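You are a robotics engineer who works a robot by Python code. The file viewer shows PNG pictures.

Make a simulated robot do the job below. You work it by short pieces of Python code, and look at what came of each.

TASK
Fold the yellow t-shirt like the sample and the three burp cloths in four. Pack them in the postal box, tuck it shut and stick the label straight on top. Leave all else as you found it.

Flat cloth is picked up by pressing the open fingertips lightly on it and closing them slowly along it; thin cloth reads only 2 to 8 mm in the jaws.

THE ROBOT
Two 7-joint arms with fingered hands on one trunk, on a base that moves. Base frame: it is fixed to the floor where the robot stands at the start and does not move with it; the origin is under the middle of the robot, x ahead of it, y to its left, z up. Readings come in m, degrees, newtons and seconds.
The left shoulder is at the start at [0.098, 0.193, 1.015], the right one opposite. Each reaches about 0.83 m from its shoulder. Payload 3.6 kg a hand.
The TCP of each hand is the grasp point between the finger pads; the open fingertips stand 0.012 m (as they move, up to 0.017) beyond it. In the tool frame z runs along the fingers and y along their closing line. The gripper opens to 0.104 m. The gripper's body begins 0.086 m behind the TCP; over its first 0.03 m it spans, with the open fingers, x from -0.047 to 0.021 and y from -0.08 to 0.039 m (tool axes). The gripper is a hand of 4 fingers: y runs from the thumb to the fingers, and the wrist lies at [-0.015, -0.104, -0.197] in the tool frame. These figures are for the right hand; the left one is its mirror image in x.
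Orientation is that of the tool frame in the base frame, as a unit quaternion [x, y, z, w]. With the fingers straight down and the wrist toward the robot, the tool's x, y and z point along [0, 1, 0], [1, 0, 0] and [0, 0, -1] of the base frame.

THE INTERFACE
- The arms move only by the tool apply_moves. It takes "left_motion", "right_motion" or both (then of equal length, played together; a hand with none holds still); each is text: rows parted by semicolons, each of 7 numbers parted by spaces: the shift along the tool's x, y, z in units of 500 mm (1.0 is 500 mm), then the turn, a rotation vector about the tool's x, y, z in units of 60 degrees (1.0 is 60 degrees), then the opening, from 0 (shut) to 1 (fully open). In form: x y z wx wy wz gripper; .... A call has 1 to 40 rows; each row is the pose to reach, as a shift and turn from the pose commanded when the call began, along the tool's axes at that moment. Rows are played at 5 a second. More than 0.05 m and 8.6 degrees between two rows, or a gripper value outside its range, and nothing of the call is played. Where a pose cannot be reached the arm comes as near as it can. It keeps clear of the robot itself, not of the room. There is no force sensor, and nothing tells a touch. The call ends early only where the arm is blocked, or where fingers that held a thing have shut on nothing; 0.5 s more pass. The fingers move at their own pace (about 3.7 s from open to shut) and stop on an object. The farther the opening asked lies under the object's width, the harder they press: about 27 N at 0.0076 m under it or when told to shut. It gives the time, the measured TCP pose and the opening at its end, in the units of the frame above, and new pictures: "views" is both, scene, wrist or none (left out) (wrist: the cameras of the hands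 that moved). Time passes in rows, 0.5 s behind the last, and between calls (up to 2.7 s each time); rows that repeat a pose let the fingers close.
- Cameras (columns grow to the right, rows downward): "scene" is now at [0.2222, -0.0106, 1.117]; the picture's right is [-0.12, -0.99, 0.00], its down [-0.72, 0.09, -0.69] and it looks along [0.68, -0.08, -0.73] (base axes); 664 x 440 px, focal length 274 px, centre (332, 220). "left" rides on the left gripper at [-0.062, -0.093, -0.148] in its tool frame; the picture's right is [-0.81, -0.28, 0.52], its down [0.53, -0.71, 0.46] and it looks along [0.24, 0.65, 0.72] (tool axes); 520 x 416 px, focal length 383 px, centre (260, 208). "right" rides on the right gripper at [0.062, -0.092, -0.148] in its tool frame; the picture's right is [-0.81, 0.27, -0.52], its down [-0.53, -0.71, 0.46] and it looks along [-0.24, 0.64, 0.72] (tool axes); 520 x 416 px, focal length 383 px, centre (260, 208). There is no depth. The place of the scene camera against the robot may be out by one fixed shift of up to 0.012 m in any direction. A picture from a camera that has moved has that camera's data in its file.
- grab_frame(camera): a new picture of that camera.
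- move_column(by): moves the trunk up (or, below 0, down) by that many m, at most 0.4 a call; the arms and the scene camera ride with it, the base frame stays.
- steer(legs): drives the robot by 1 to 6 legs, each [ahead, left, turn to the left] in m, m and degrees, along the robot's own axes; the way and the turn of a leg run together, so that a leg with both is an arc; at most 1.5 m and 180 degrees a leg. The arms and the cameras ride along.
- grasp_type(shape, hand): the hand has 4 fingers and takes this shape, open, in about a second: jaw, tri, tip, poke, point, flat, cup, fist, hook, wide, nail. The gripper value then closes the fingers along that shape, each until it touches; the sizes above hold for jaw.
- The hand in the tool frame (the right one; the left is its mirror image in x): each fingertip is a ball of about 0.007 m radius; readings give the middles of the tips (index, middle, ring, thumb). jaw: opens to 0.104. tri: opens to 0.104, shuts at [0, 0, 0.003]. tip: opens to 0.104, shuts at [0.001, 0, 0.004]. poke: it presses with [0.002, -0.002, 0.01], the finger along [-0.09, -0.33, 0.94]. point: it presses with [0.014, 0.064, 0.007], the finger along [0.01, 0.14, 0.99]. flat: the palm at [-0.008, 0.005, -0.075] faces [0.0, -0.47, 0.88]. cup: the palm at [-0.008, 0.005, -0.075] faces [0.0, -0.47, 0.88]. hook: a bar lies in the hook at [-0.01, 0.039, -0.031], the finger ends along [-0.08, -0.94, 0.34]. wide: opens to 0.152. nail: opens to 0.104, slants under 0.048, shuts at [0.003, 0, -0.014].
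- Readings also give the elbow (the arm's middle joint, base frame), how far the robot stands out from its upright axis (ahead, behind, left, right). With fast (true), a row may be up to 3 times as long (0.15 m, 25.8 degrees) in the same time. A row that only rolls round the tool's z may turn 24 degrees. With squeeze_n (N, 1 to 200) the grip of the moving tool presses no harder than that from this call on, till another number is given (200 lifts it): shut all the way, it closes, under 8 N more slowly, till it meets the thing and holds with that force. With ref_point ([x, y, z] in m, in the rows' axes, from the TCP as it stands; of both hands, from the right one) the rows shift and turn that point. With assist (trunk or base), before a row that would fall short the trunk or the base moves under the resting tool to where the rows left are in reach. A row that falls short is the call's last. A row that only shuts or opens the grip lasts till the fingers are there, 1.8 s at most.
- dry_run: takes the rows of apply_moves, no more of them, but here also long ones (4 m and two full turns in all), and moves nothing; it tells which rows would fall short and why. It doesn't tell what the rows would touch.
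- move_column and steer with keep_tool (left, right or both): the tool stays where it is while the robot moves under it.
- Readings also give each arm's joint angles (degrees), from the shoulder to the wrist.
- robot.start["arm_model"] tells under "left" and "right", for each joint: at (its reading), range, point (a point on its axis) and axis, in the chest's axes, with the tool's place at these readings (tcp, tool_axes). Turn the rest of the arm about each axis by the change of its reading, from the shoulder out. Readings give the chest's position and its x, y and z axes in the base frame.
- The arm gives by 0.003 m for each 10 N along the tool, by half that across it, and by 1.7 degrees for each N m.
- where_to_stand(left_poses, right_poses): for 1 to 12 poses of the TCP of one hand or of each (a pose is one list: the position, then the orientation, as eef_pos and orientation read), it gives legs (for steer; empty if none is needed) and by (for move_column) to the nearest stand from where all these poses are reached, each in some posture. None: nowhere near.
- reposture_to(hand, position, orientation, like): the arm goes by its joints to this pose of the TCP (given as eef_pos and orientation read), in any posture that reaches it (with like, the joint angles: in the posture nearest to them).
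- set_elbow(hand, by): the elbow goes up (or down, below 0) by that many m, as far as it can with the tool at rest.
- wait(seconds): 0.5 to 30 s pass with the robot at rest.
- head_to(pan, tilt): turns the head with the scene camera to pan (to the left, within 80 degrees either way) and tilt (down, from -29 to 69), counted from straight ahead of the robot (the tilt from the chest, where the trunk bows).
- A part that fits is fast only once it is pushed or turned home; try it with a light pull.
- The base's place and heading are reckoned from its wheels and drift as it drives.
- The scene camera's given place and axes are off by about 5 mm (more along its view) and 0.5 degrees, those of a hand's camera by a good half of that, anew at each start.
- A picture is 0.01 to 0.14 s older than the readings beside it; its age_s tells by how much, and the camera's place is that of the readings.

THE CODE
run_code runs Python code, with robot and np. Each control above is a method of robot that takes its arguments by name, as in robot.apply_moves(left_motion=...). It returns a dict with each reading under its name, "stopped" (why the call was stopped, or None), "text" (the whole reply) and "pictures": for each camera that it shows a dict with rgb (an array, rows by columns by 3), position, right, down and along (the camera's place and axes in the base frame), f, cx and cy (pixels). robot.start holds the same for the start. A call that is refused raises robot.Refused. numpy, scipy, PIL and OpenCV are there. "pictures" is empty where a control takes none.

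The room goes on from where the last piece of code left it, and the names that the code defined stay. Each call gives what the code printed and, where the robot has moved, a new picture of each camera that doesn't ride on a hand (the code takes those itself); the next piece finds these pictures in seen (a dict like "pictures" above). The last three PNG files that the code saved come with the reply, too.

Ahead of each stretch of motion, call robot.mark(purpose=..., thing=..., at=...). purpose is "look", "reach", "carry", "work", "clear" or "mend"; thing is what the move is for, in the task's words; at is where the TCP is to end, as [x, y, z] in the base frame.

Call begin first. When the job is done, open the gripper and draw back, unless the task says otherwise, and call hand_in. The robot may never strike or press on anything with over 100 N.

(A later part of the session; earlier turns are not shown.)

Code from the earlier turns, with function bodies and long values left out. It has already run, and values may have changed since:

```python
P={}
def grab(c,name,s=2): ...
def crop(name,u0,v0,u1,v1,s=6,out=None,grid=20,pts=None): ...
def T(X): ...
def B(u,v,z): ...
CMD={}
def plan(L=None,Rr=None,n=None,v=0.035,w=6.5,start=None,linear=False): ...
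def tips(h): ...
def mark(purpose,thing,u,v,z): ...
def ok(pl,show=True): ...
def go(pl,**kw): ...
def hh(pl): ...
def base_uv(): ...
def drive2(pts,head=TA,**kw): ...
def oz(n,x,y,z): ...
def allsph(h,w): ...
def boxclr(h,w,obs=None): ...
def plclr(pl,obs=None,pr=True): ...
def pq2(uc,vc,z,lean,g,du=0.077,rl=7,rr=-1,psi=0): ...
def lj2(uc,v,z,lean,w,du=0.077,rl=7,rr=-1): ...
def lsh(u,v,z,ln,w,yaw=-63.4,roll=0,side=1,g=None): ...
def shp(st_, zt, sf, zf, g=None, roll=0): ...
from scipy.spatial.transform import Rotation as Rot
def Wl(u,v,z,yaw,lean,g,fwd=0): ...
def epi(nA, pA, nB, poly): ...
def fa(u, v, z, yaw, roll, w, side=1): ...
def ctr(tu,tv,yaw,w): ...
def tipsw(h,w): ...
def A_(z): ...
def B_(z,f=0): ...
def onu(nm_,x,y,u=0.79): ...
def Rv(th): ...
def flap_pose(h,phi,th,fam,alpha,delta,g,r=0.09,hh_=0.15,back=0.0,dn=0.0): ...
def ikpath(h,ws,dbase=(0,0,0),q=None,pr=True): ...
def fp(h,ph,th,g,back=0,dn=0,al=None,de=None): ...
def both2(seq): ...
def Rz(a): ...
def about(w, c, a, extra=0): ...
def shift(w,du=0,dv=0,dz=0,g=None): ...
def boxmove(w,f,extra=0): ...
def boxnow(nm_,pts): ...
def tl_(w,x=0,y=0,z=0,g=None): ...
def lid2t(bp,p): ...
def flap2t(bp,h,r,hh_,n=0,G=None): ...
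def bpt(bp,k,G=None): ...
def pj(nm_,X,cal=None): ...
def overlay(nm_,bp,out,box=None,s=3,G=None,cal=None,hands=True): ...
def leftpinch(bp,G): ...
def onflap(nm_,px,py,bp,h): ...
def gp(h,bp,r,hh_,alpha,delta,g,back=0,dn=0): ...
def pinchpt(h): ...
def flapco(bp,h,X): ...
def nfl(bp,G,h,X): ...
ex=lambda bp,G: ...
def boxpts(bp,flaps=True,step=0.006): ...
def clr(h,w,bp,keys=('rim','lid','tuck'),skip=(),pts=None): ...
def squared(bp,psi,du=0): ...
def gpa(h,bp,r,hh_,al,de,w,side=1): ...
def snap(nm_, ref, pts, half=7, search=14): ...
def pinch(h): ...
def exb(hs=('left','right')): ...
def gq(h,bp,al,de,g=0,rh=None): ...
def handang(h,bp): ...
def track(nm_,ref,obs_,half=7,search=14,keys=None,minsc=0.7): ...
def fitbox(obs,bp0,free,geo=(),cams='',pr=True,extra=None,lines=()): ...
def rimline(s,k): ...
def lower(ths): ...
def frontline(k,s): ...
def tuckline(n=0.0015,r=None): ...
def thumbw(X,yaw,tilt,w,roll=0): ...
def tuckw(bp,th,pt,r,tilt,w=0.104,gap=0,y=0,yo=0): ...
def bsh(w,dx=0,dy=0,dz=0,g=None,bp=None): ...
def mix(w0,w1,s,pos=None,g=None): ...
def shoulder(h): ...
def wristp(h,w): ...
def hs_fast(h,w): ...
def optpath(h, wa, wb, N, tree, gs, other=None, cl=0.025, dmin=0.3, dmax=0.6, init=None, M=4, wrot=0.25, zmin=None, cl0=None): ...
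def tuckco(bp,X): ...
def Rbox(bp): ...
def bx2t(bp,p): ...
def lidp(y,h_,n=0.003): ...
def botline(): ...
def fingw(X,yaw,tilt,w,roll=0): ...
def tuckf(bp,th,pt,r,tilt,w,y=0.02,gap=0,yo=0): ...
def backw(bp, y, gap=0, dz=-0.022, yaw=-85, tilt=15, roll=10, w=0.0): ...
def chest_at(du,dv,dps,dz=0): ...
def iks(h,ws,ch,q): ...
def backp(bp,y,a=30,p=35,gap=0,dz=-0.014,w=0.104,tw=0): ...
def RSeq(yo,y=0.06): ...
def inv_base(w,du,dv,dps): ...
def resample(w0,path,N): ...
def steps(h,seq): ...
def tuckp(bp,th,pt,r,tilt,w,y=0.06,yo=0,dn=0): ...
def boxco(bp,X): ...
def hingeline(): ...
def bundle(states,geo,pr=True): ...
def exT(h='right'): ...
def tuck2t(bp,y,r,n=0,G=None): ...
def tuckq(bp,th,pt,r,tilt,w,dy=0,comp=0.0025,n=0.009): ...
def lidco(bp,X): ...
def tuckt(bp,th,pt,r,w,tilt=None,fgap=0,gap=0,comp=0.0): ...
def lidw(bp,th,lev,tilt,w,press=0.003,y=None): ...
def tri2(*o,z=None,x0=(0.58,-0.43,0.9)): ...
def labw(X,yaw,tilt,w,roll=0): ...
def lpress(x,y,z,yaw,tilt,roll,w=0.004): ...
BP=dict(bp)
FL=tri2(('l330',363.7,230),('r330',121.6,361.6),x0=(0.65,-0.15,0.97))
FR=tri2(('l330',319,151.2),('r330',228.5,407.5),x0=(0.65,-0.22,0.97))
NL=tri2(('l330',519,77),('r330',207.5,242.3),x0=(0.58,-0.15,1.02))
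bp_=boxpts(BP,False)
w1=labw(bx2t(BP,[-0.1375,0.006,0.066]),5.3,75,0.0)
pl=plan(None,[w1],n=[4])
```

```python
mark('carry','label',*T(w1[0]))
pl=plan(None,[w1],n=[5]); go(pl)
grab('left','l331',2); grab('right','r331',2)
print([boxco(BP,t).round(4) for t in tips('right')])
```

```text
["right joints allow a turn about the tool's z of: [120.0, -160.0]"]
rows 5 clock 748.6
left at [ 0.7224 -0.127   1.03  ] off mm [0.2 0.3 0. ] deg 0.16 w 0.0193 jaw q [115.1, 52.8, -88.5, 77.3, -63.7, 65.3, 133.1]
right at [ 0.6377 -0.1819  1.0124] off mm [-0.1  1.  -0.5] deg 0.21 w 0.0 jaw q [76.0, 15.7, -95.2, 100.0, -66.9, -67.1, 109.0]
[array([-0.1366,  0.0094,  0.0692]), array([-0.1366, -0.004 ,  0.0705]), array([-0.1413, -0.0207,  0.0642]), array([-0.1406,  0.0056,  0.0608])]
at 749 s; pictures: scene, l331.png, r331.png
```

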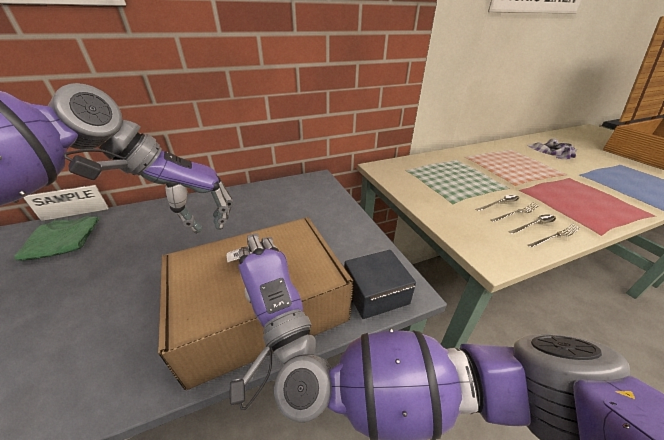

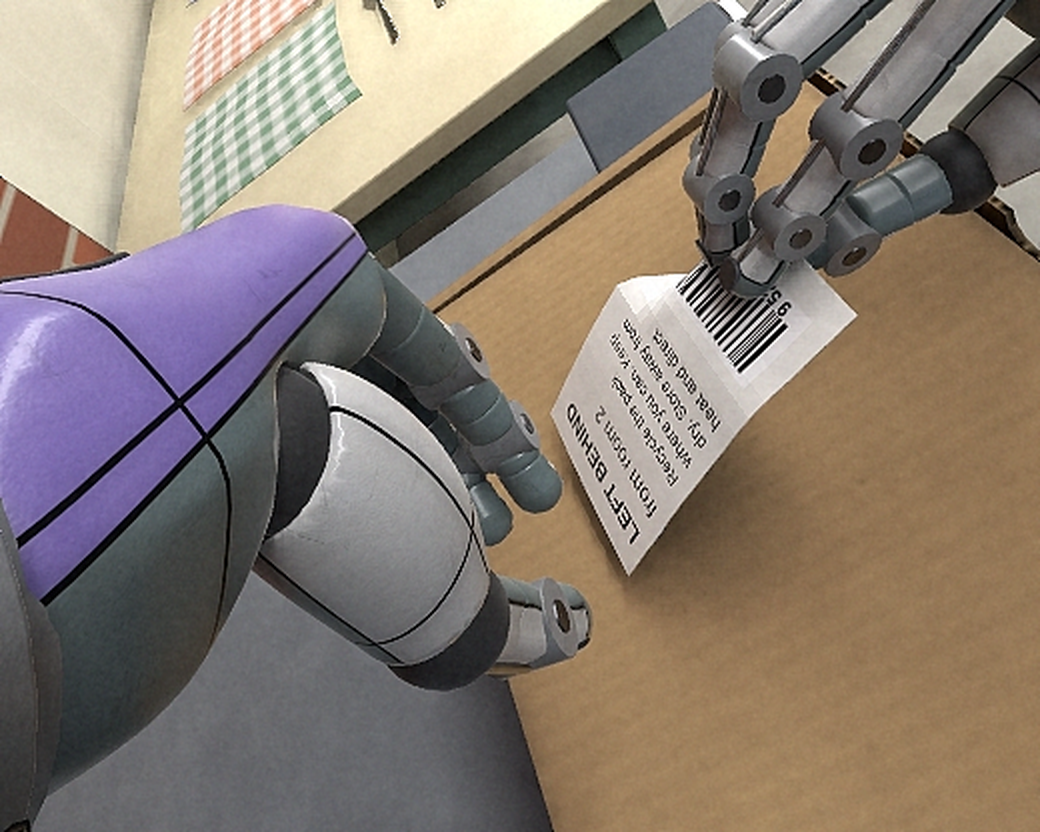

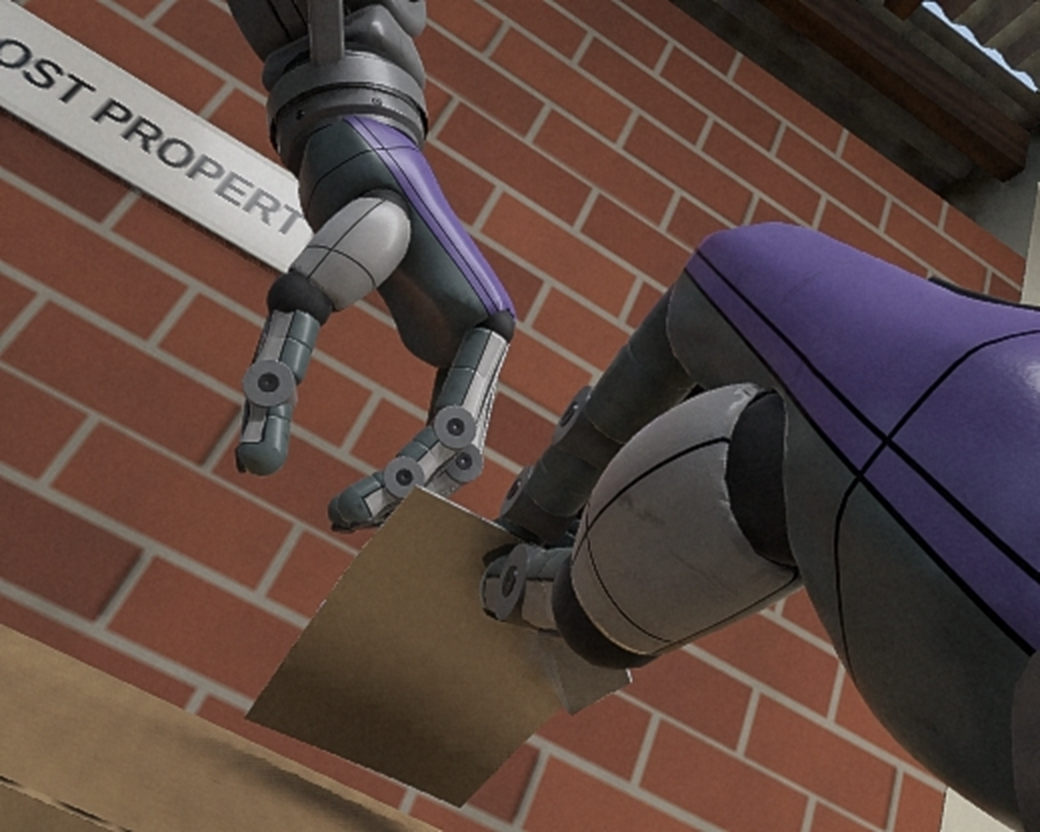

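```python
crop('l331',262,130,442,300,6,'a.png',grid=10); crop('r331',110,330,260,416,7,'b.png',grid=10)
FL=tri2(('l331',314,287.5),('r331',123,358.2),x0=(0.7,-0.15,0.96)); FR=tri2(('l331',275.5,206),('r331',230.5,403.5),x0=(0.7,-0.22,0.96)); NL=tri2(('l331',428.3,157),('r331',207.5,242.3),x0=(0.63,-0.15,1.02))
q={k:boxco(BP,x[0]) for k,x in (('FL',FL),('FR',FR),('NL',NL))}
print(FL,FR,NL,q)
d=q['FL']-q['FR']; print('far edge',np.degrees(np.arctan2(-d[0],d[1])),np.linalg.norm(d)); d=q['FL']-q['NL']; print('left edge',np.degrees(np.arctan2(d[1],d[0])),np.linalg.norm(d))
```

```text
(array([ 0.7197, -0.1476,  0.9563]), np.float64(0.8)) (array([ 0.724 , -0.2218,  0.9594]), np.float64(1.4)) (array([ 0.6252, -0.1509,  1.0146]), np.float64(2.1)) {'FL': array([-0.0572,  0.0368,  0.0103]), 'FR': array([-0.0568, -0.0375,  0.0134]), 'NL': array([-0.1518,  0.0384,  0.0686])}
far edge 0.34277456807944445 0.0743891121065442
left edge -0.9738989463544286 0.11108568764696918
at 749 s; pictures: a.png, b.png
```

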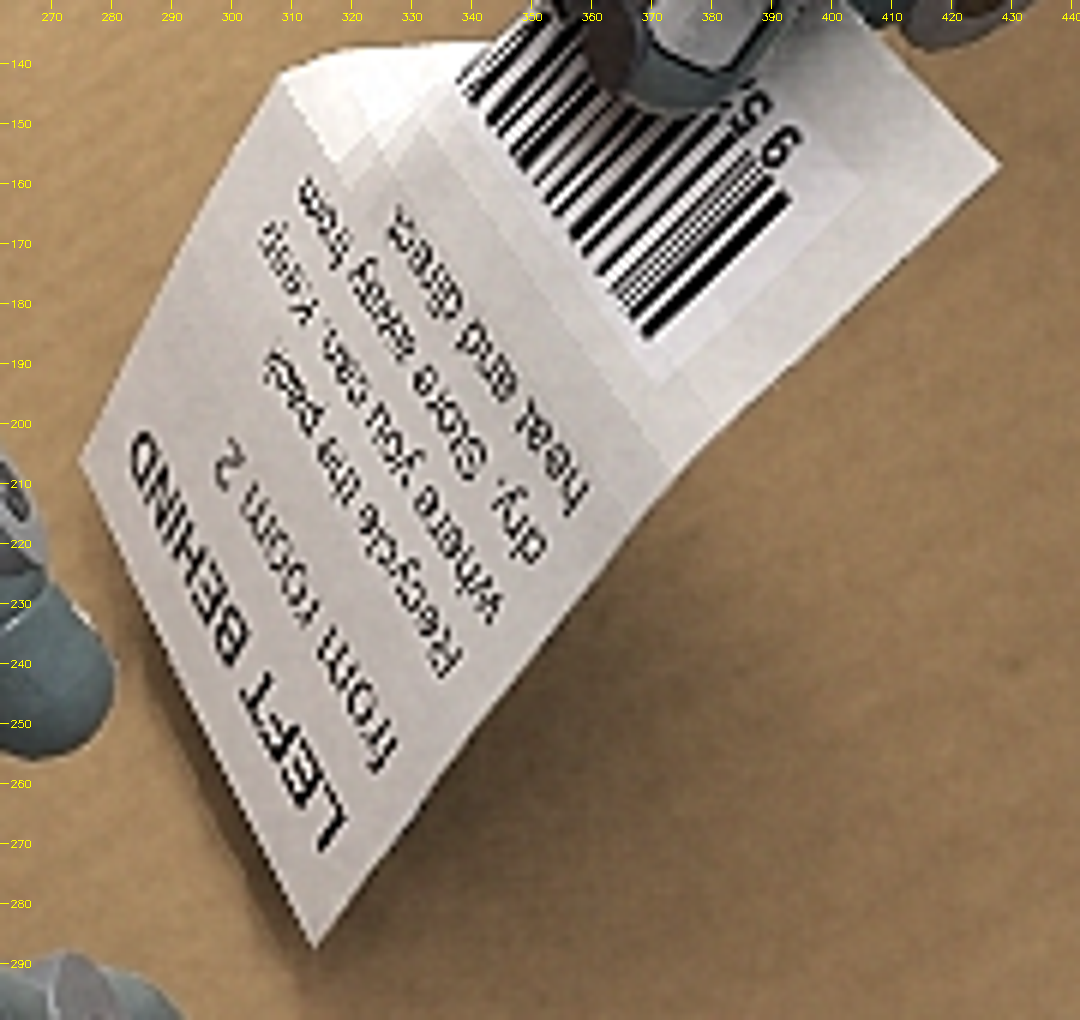

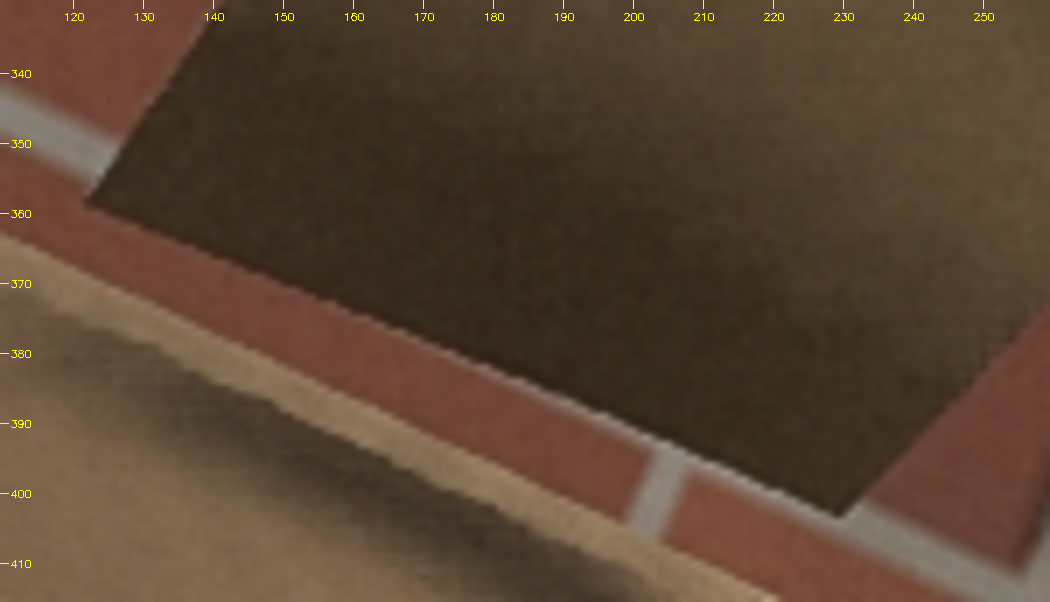

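```python
wa=labw(bx2t(BP,[-0.1385,0.006,0.053]),5.5,74,0.0)
wb=labw(bx2t(BP,[-0.1445,0.006,0.040]),5.5,68,0.0)
wc=labw(bx2t(BP,[-0.1485,0.006,0.028]),5.5,61,0.0)
for w in(wa,wb,wc): print(clr('right',w,BP,('rim','lid'),pts=bp_))
for roll in(-6,-4,0,4,6):
    w,dz=lpress(-0.08,-0.02,0,-87,0,roll,0.03); print(roll,dz,[boxco(BP,t).round(3).tolist() for t in tipsw('left',w)]); ikpath('left',[w])
```

```text
{'rim': (0.012, 37), 'lid': (0.02, 37)}
{'rim': (0.009, 37), 'lid': (0.016, 36)}
{'rim': (0.006, 36), 'lid': (0.012, 34)}
-6 [0.0018 0.     0.0023 0.0021] [[-0.097, -0.02, 0.012], [-0.08, -0.02, 0.01], [-0.063, -0.021, 0.012], [-0.091, 0.025, 0.012]]
[[108  47 -91  79 -65  57 139   0]]
-4 [0.0012 0.     0.0028 0.0018] [[-0.097, -0.02, 0.012], [-0.08, -0.02, 0.01], [-0.063, -0.021, 0.013], [-0.091, 0.025, 0.012]]
[[109  48 -92  81 -67  55 140   0]]
0 [0.    0.    0.004 0.001] [[-0.08, -0.02, 0.01], [-0.063, -0.02, 0.01], [-0.047, -0.021, 0.014], [-0.074, 0.025, 0.011]]
[[109  47 -92  80 -69  54 139   0]]
4 [0.     0.0012 0.0063 0.0014] [[-0.08, -0.02, 0.01], [-0.063, -0.02, 0.011], [-0.047, -0.021, 0.016], [-0.074, 0.025, 0.012]]
[[110  49 -93  84 -74  50 142   0]]
6 [0.     0.0018 0.0075 0.0016] [[-0.08, -0.02, 0.01], [-0.063, -0.02, 0.012], [-0.047, -0.021, 0.018], [-0.074, 0.025, 0.012]]
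[[110  50 -93  86 -76  49 143   0]]
at 749 s; pictures: none, as the robot has not moved
```

```python
def lidz(x): return 0.003+x*np.tan(np.radians(BP['th']-90))
def LP(x,y,h,w,roll=-4,yaw=-87):   # middle fingertip at box x; hand centred on y; h above the lid's top
    return lpress(x,y-(w/2+0.007),lidz(x)-0.003+h,yaw,0,roll,w)[0]
wc=labw(bx2t(BP,[-0.1485,0.006,0.029]),5.5,60,0.0)
l3=LP(-0.078,0,0.028,0.036)
l1=mix(CMD['left'],l3,0.35); l2=mix(CMD['left'],l3,0.7)
pl=plan([l1,l2,l3],[wa,wb,wc],n=[3,3,4]); print(hh(pl).round(3),ok(pl))
mark('carry','label',*T(wc[0])); go(pl)
grab('left','l332',2); grab('right','r332',2)
print([boxco(BP,t).round(4) for t in tips('right')],[boxco(BP,t).round(4) for t in tips('left')])
```

```text
[0.06  0.056 0.051 0.048 0.045 0.042 0.041 0.04  0.039 0.038] True
["left joints allow a turn about the tool's z of: [60.0, -20.0]", "right joints allow a turn about the tool's z of: [110.0, -200.0]"]
rows 10 clock 750.9
left at [ 0.6909 -0.1853  0.9859] off mm [ 0.7  0.7 -0.2] deg 0.15 w 0.0348 jaw q [111.1, 47.4, -90.5, 80.5, -66.2, 58.5, 141.4]
right at [ 0.627  -0.1826  0.9762] off mm [-0.2  0.8 -0.6] deg 0.21 w 0.0 jaw q [76.5, 18.0, -94.3, 106.7, -48.9, -64.7, 97.9]
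[array([-0.1471,  0.0142,  0.0311]), array([-0.1445, -0.0036,  0.0338]), array([-0.1523, -0.0209,  0.0286]), array([-0.153 ,  0.0074,  0.0238])] [array([-0.0938, -0.0236,  0.0358]), array([-0.0777, -0.0241,  0.035 ]), array([-0.0597, -0.0248,  0.0384]), array([-0.089 ,  0.0269,  0.0371])]
at 751 s; pictures: scene, l332.png, r332.png
```

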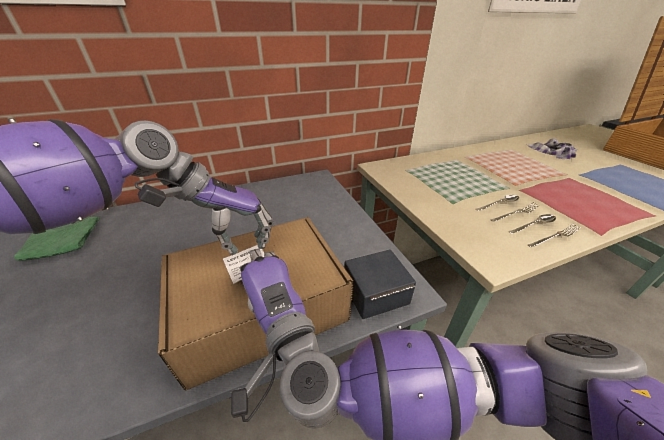

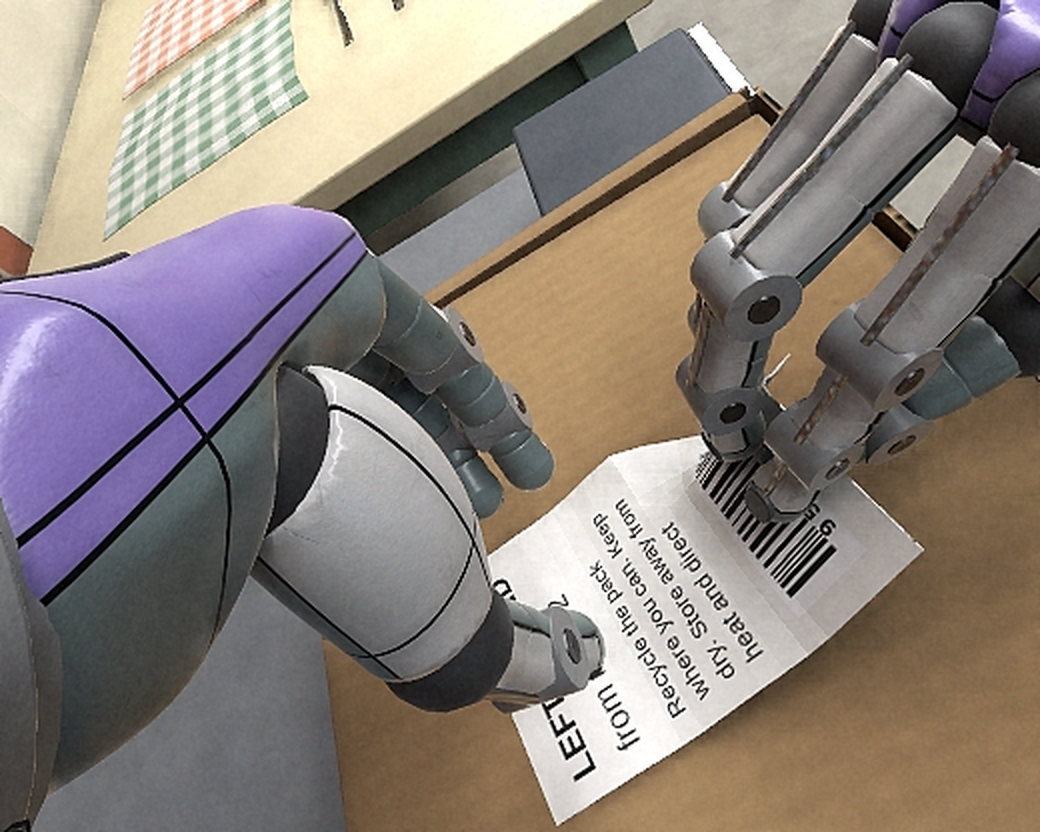

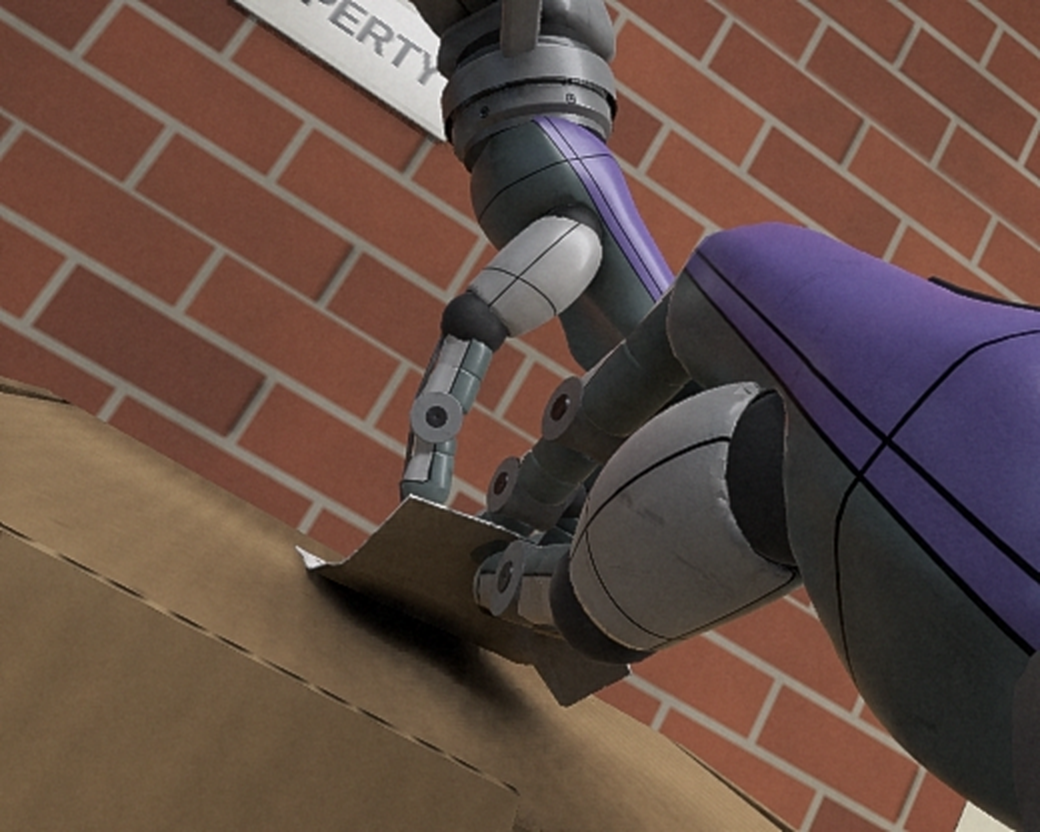

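```python
crop('l332',230,190,480,416,4,'a.png',grid=10); crop('r332',135,225,325,365,6,'b.png',grid=10)
FL=tri2(('l332',278.3,412.3),('r332',147.8,272.8),x0=(0.7,-0.15,0.96)); NL=tri2(('l332',461.3,273.2),('r332',205.3,246.8),x0=(0.63,-0.15,0.98))
q={k:boxco(BP,x[0]) for k,x in (('FL',FL),('NL',NL))}; print(FL,NL,q)
d=q['FL']-q['NL']; print('left edge',np.degrees(np.arctan2(d[1],d[0])),np.linalg.norm(d))
for px in [(278.3,412.3),(256,357),(300,397),(340,373),(244,276),(277,252)]:
    print(px,boxco(BP,tri2(('l332',*px),z=0.946+0.003,x0=(0.7,-0.15,0.95))[0]).round(4))
```

```text
(array([ 0.7148, -0.1363,  0.9477]), np.float64(1.4)) (array([ 0.6107, -0.152 ,  0.9779]), np.float64(2.2)) {'FL': array([-0.0615,  0.0484,  0.0017]), 'NL': array([-0.1663,  0.0381,  0.0319])}
left edge 5.60262271103124 0.10952323954303031
(278.3, 412.3) [-0.0621  0.0483  0.003 ]
(256, 357) [-0.0586  0.0185  0.003 ]
(300, 397) [-0.0752  0.0462  0.003 ]
(340, 373) [-0.0983  0.0441  0.003 ]
(244, 276) [-0.0657 -0.0307  0.003 ]
(277, 252) [-0.0911 -0.0343  0.003 ]
at 751 s; pictures: a.png, b.png
```

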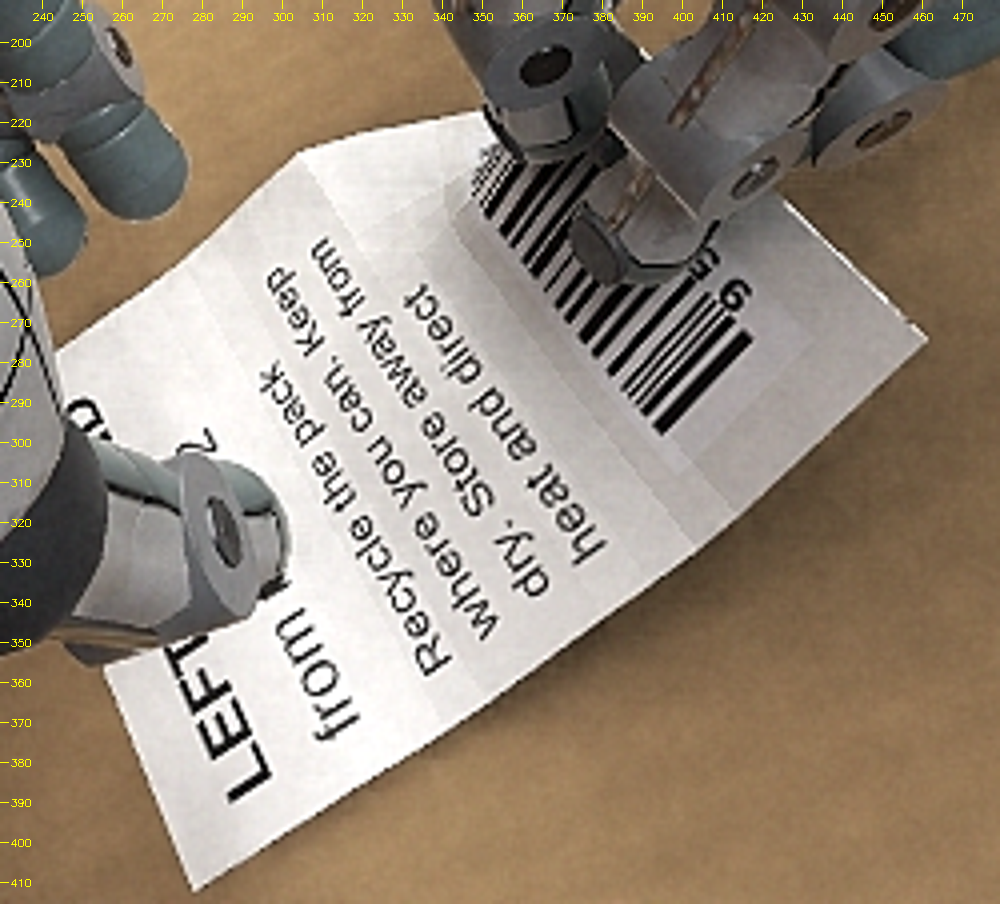

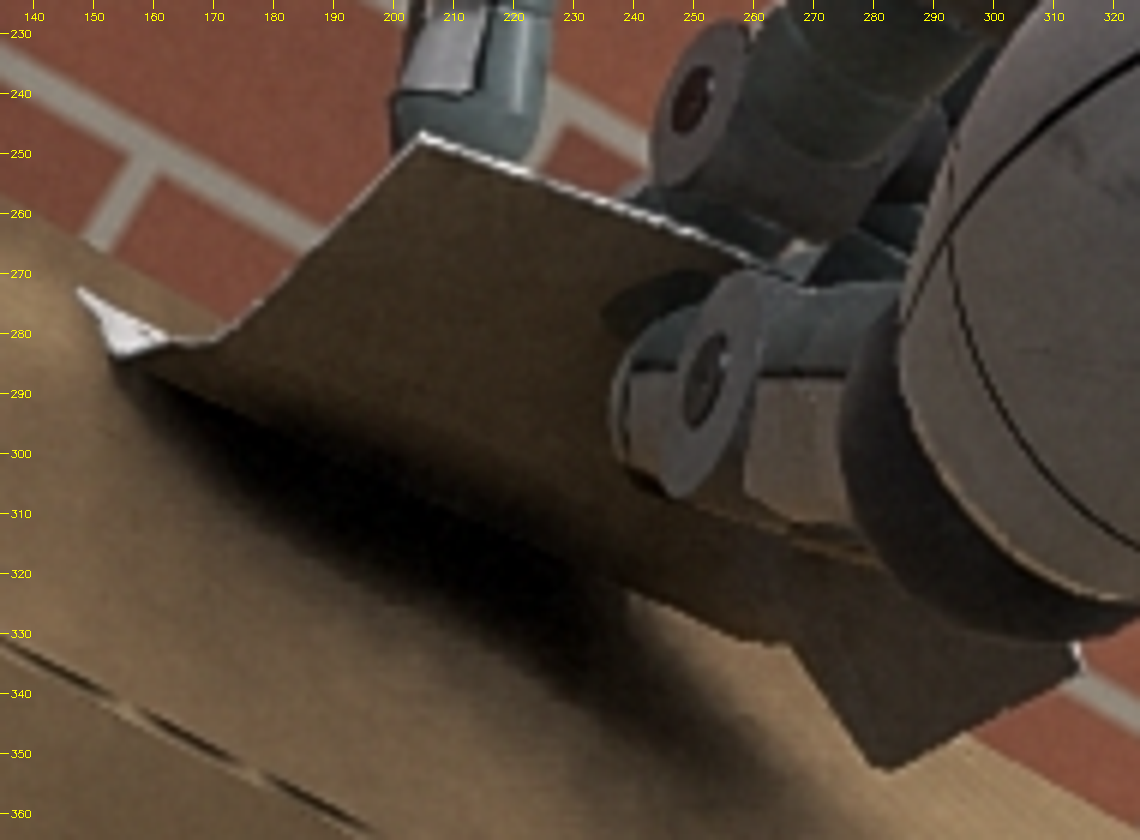

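```python
crop('l332',365,160,425,220,12,'a.png',grid=10); crop('s332' if 's332' in P else 'l332',215,240,290,300,10,'b.png',grid=10)
grab('scene','s332',0); crop('s332',205,225,295,300,10,'b.png',grid=10)
NR=tri2(('l332',395,177.5),('r332',314.5,336),x0=(0.63,-0.22,0.98)); print(NR,boxco(BP,NR[0]).round(4))
# right-edge kink
for a,b in [((304.5,227.5),(266,332)),((304.5,227.5),(282,352.5))]:
    X=tri2(('l332',*a),('r332',*b),x0=(0.66,-0.22,0.96)); print(X,boxco(BP,X[0]).round(4))
```

```text
(array([ 0.6106, -0.2147,  0.9683]), np.float64(2.4)) [-0.1697 -0.0245  0.0223]
(array([ 0.6674, -0.2163,  0.9572]), np.float64(8.1)) [-0.113  -0.0291  0.0112]
(array([ 0.668 , -0.2269,  0.9492]), np.float64(0.4)) [-0.113  -0.0397  0.0032]
at 751 s; pictures: a.png, b.png
```

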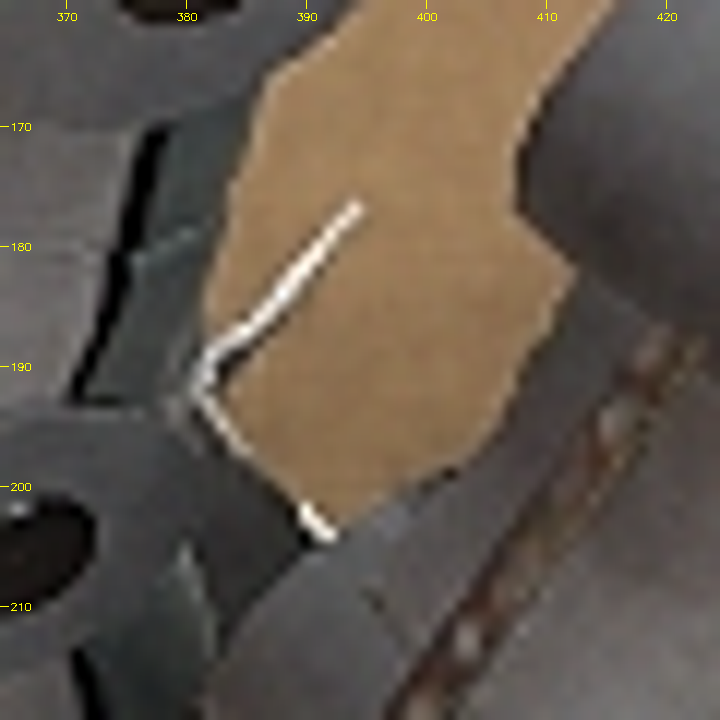

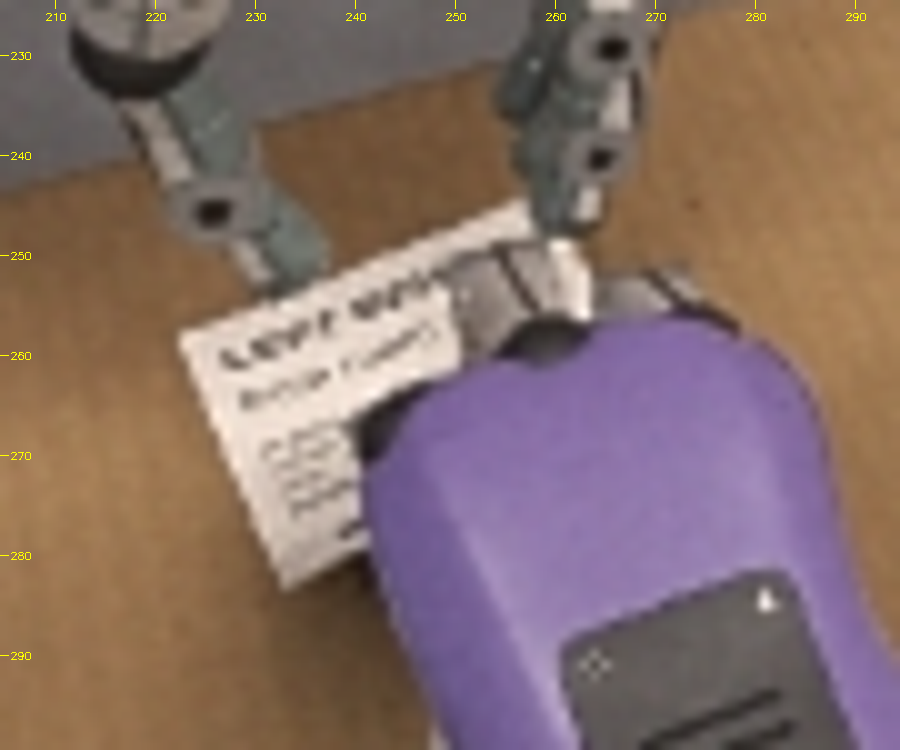

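```python
for z in(0.001,0.004):
    a=[boxco(BP,tri2(('s332',*px),z=0.946+z,x0=(0.7,-0.15,0.95))[0]) for px in[(221.8,257.4),(235,252.6),(256.6,244)]]
    print(np.round(a,4),np.degrees(np.arctan2(a[2][0]-a[0][0],a[0][1]-a[2][1])))
a=[boxco(BP,tri2(('s332',*px),z=0.949,x0=(0.7,-0.15,0.95))[0]) for px in[(205,243.3),(252,231)]]
print(np.round(a,4),np.degrees(np.arctan2(a[1][0]-a[0][0],a[0][1]-a[1][1])))
# far-right corner along the right edge seen by the left camera
for z in(0.001,0.003,0.006,0.009):
    print(z,[boxco(BP,tri2(('l332',*px),z=0.946+z,x0=(0.7,-0.15,0.95))[0]).round(4) for px in[(244,277.3),(274.5,255),(304.5,227.5)]])
```

```text
[[-0.0553  0.0496  0.001 ]
 [-0.0519  0.0231  0.001 ]
 [-0.0436 -0.0233  0.001 ]] 9.066659812305877
[[-0.0588  0.0494  0.004 ]
 [-0.0555  0.023   0.004 ]
 [-0.0472 -0.023   0.004 ]] 9.071741139877169
[[ 0.0022  0.0767  0.003 ]
 [ 0.0027 -0.0234  0.003 ]] 0.29169667100680613
0.001 [array([-0.0647, -0.0312,  0.001 ]), array([-0.0884, -0.0346,  0.001 ]), array([-0.1127, -0.0415,  0.001 ])]
0.003 [array([-0.0654, -0.0299,  0.003 ]), array([-0.0889, -0.0332,  0.003 ]), array([-0.113 , -0.0401,  0.003 ])]
0.006 [array([-0.0666, -0.028 ,  0.006 ]), array([-0.0897, -0.0313,  0.006 ]), array([-0.1134, -0.0381,  0.006 ])]
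0.009 [array([-0.0677, -0.026 ,  0.009 ]), array([-0.0905, -0.0293,  0.009 ]), array([-0.1138, -0.0359,  0.009 ])]
at 751 s; pictures: none, as the robot has not moved
```

```python
def swing(w,c,deg,dx=0,dy=0,dz=0):
    C=B(*bx2t(BP,[c[0],c[1],0])); r=Rot.from_euler('z',deg,degrees=True)
    return bsh((C+r.apply(w[0]-C),r*w[1],w[2]),dx,dy,dz)
wd=swing(CMD['right'],(-0.085,0.009),-7.3,dz=0.001)
print(clr('right',wd,BP,('rim','lid'),pts=bp_))
pl=plan(None,[wd],n=[4]); print(hh(pl).round(3)); mark('work','label',*T(wd[0])); go(pl)
grab('left','l333',2); grab('right','r333',0); grab('scene','s333',0); crop('s333',205,225,295,300,10,'b.png',grid=10);crop('r333',135,225,325,365,6,'a.png',grid=10)
print([boxco(BP,t).round(4) for t in tips('right')])
```

```text
{'rim': (0.009, 36), 'lid': (0.015, 34)}
[0.039 0.04  0.041 0.042]
["right joints allow a turn about the tool's z of: [90.0, -140.0]"]
rows 4 clock 752.1
left at [ 0.6908 -0.1852  0.9861] off mm [ 0.6  0.8 -0. ] deg 0.08 w 0.0349 jaw q [111.1, 47.4, -90.5, 80.5, -66.3, 58.4, 141.5]
right at [ 0.6264 -0.1739  0.9774] off mm [-0.5  1.  -0.4] deg 0.14 w 0.0 jaw q [73.3, 12.2, -92.7, 104.6, -49.0, -73.6, 92.6]
[array([-0.1463,  0.0223,  0.0323]), array([-0.1461,  0.0043,  0.0349]), array([-0.1561, -0.0118,  0.0297]), array([-0.1531,  0.0163,  0.025 ])]
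at 752 s; pictures: scene, l333.png, b.png, a.png
```

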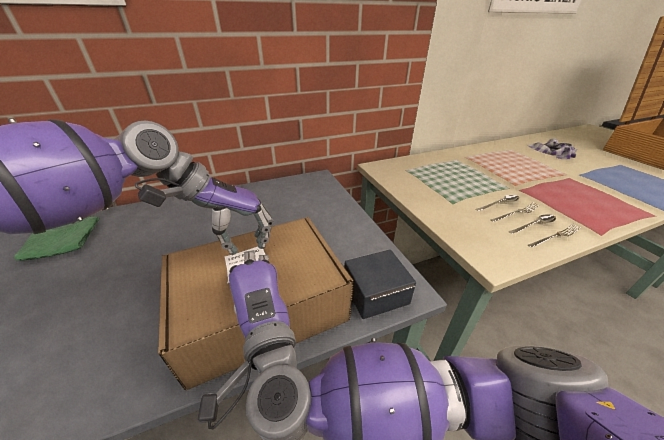

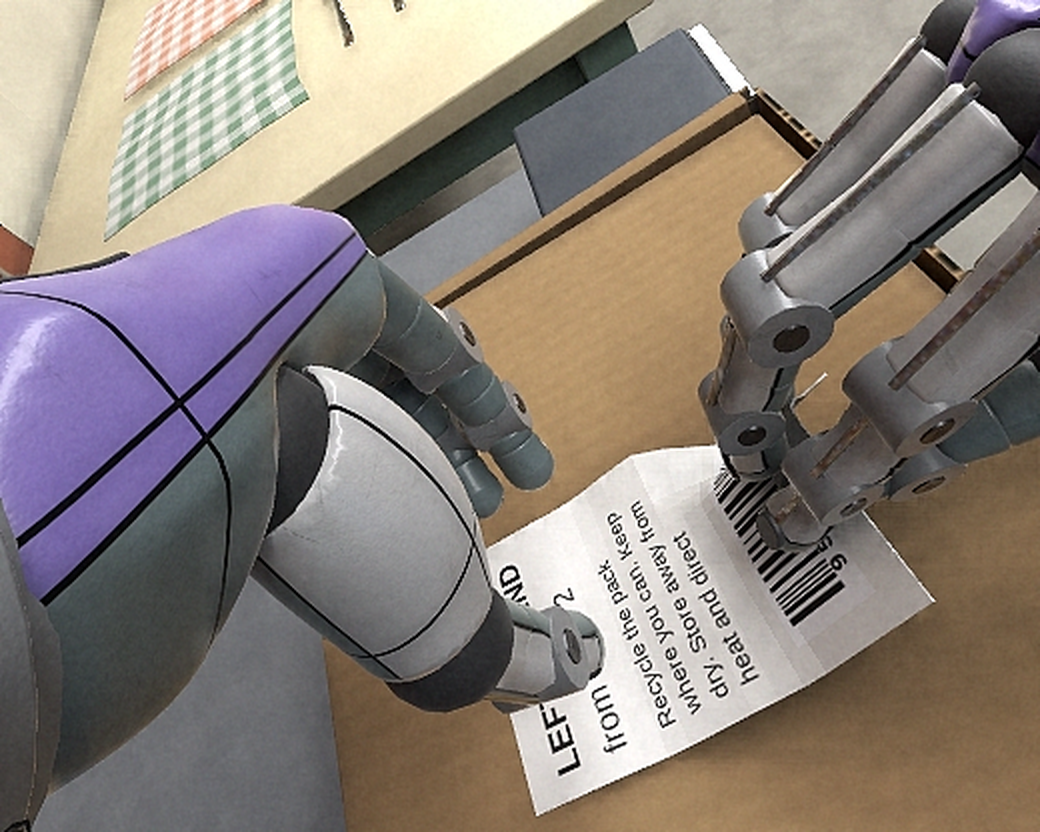

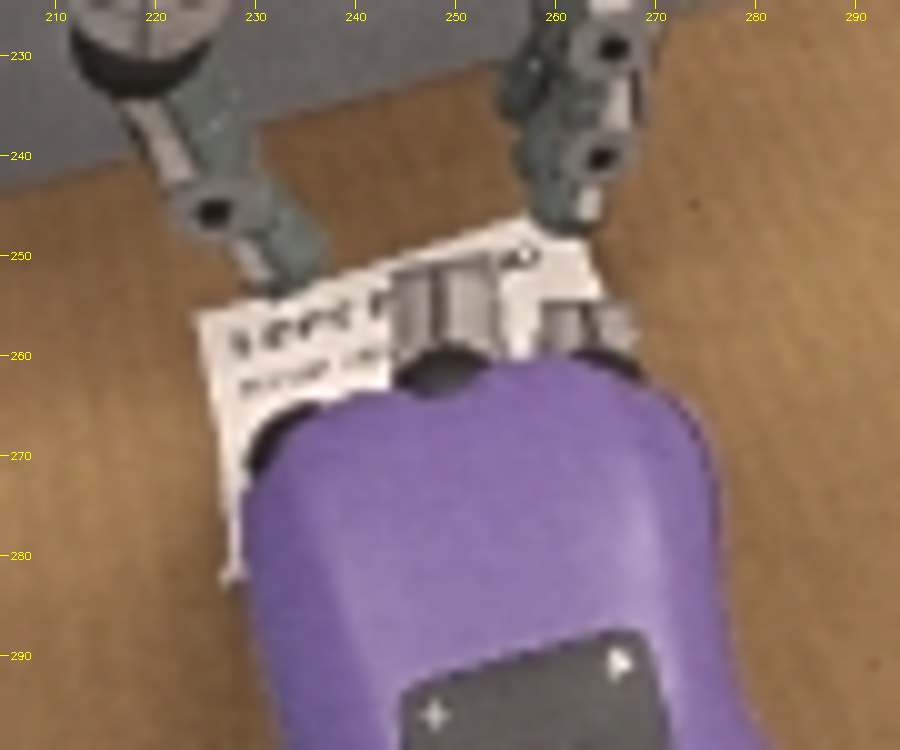

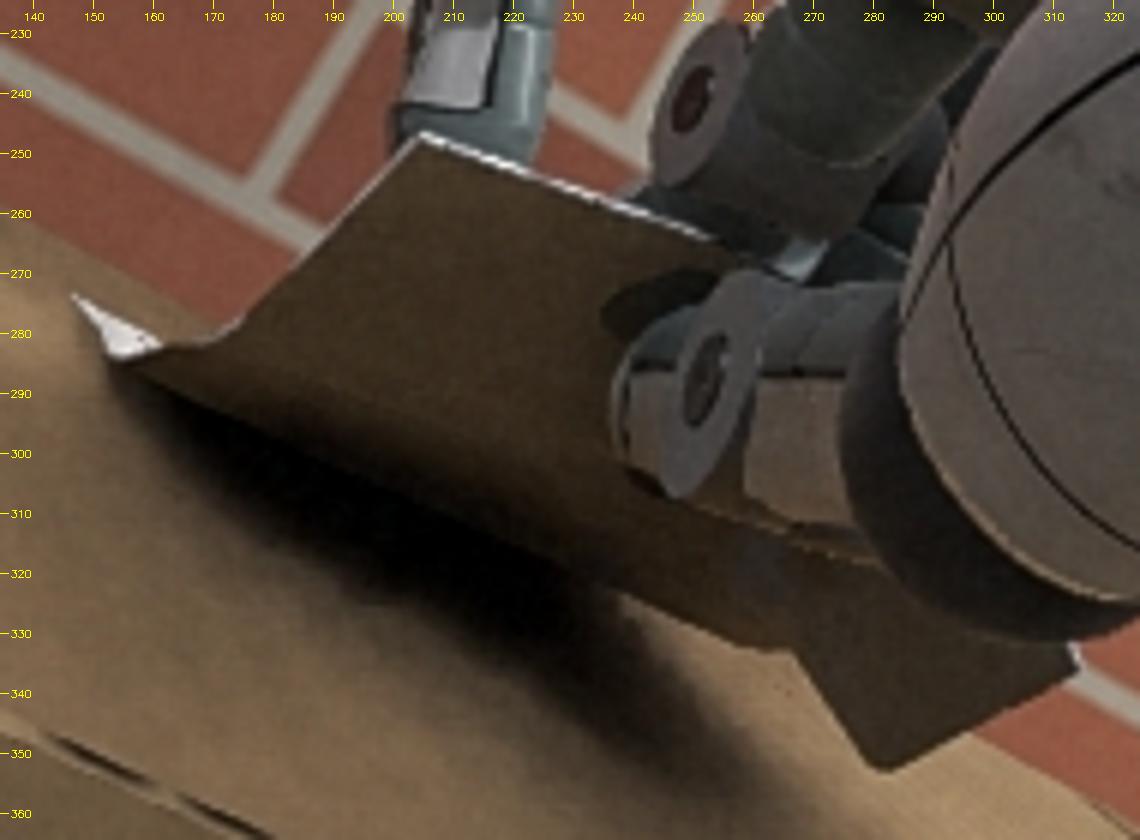

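```python
crop('l333',235,255,355,416,6,'a.png',grid=10)
FL=tri2(('l333',267.8,407.3),('r333',146.5,273.5),x0=(0.7,-0.15,0.96)); NL=tri2(('l333',467,300.3),('r333',205.3,246.8),x0=(0.63,-0.15,0.98))
q={k:boxco(BP,x[0]) for k,x in (('FL',FL),('NL',NL))}; print(FL,NL,q)
d=q['FL']-q['NL']; print('left edge',np.degrees(np.arctan2(d[1],d[0])),np.linalg.norm(d))
def ang(nm,a,b,z):
    A,Bb=[boxco(BP,tri2((nm,*p),z=0.946+z,x0=(0.7,-0.15,0.95))[0]) for p in(a,b)]; d=Bb-A; t=np.degrees(np.arctan2(d[1],d[0])); return A.round(4),Bb.round(4),round((t+45)%90-45,2)
print(ang('l333',(267.8,407.3),(254.5,357),0.002),ang('l333',(267.8,407.3),(335,379.5),0.002),ang('l333',(243.5,274),(280,254),0.002),sep='\n')
print(ang('s333',(223.7,255.3),(256.7,245.7),0.003))
```

```text
(array([ 0.7196, -0.1396,  0.9482]), np.float64(2.3)) (array([ 0.6146, -0.1413,  0.9791]), np.float64(1.6)) {'FL': array([-0.0569,  0.0448,  0.0022]), 'NL': array([-0.1619,  0.0486,  0.0331])}
left edge -2.0463263337024906 0.10946551968542419
(array([-0.0569,  0.0439,  0.002 ]), array([-0.0572,  0.0178,  0.002 ]), np.float64(-0.78))
(array([-0.0569,  0.0439,  0.002 ]), array([-0.0945,  0.0456,  0.002 ]), np.float64(-2.52))
(array([-0.0653, -0.0328,  0.002 ]), array([-0.0921, -0.0326,  0.002 ]), np.float64(-0.62))
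(array([-0.053 ,  0.0455,  0.003 ]), array([-0.0517, -0.0217,  0.003 ]), np.float64(1.12))
at 752 s; pictures: a.png
```

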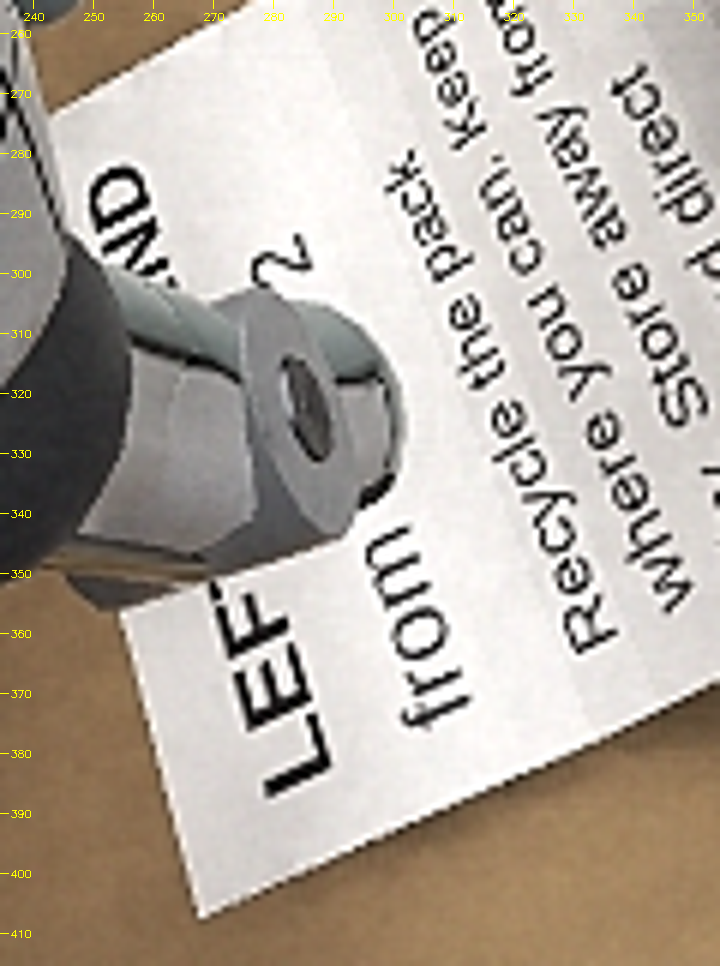

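```python
we=swing(CMD['right'],(-0.085,0.009),0.8)
la=LP(-0.079,0.0065,0.008,0.036); lb=LP(-0.079,0.0065,-0.003,0.036)
pl=plan([la,lb],[we,we],n=[3,3]); print(hh(pl).round(3)); mark('work','label',*T(lb[0])); go(pl)
grab('left','l334',2); grab('right','r334',0); grab('scene','s334',0); crop('s334',205,225,295,300,10,'b.png',grid=10);crop('r334',135,225,325,365,6,'a.png',grid=10)
print([boxco(BP,t).round(4) for t in tips('left')]); print([boxco(BP,t).round(4) for t in tipsw('left',lb)])
```

```text
[0.042 0.041 0.042 0.042 0.043 0.043]
["left joints allow a turn about the tool's z of: [60.0, -20.0]", "right joints allow a turn about the tool's z of: [100.0, -140.0]"]
rows 6 clock 753.8
left at [ 0.6892 -0.1799  0.9573] off mm [ 0.4 -0.4  2.2] deg 0.24 w 0.0351 jaw q [107.8, 48.1, -90.8, 80.6, -66.8, 55.7, 139.3]
right at [ 0.6258 -0.175   0.9774] off mm [-1.   0.8 -0.4] deg 0.38 w 0.0 jaw q [73.4, 12.7, -92.7, 104.9, -49.0, -73.0, 92.9]
[array([-0.0952, -0.0182,  0.0074]), array([-0.0791, -0.0187,  0.0066]), array([-0.061 , -0.0194,  0.0099]), array([-0.0903,  0.0323,  0.0084])]
[array([-0.096 , -0.0185,  0.0059]), array([-0.079 , -0.0185,  0.0043]), array([-0.0623, -0.0195,  0.0072]), array([-0.0899,  0.0325,  0.0064])]
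at 754 s; pictures: scene, l334.png, b.png, a.png
```

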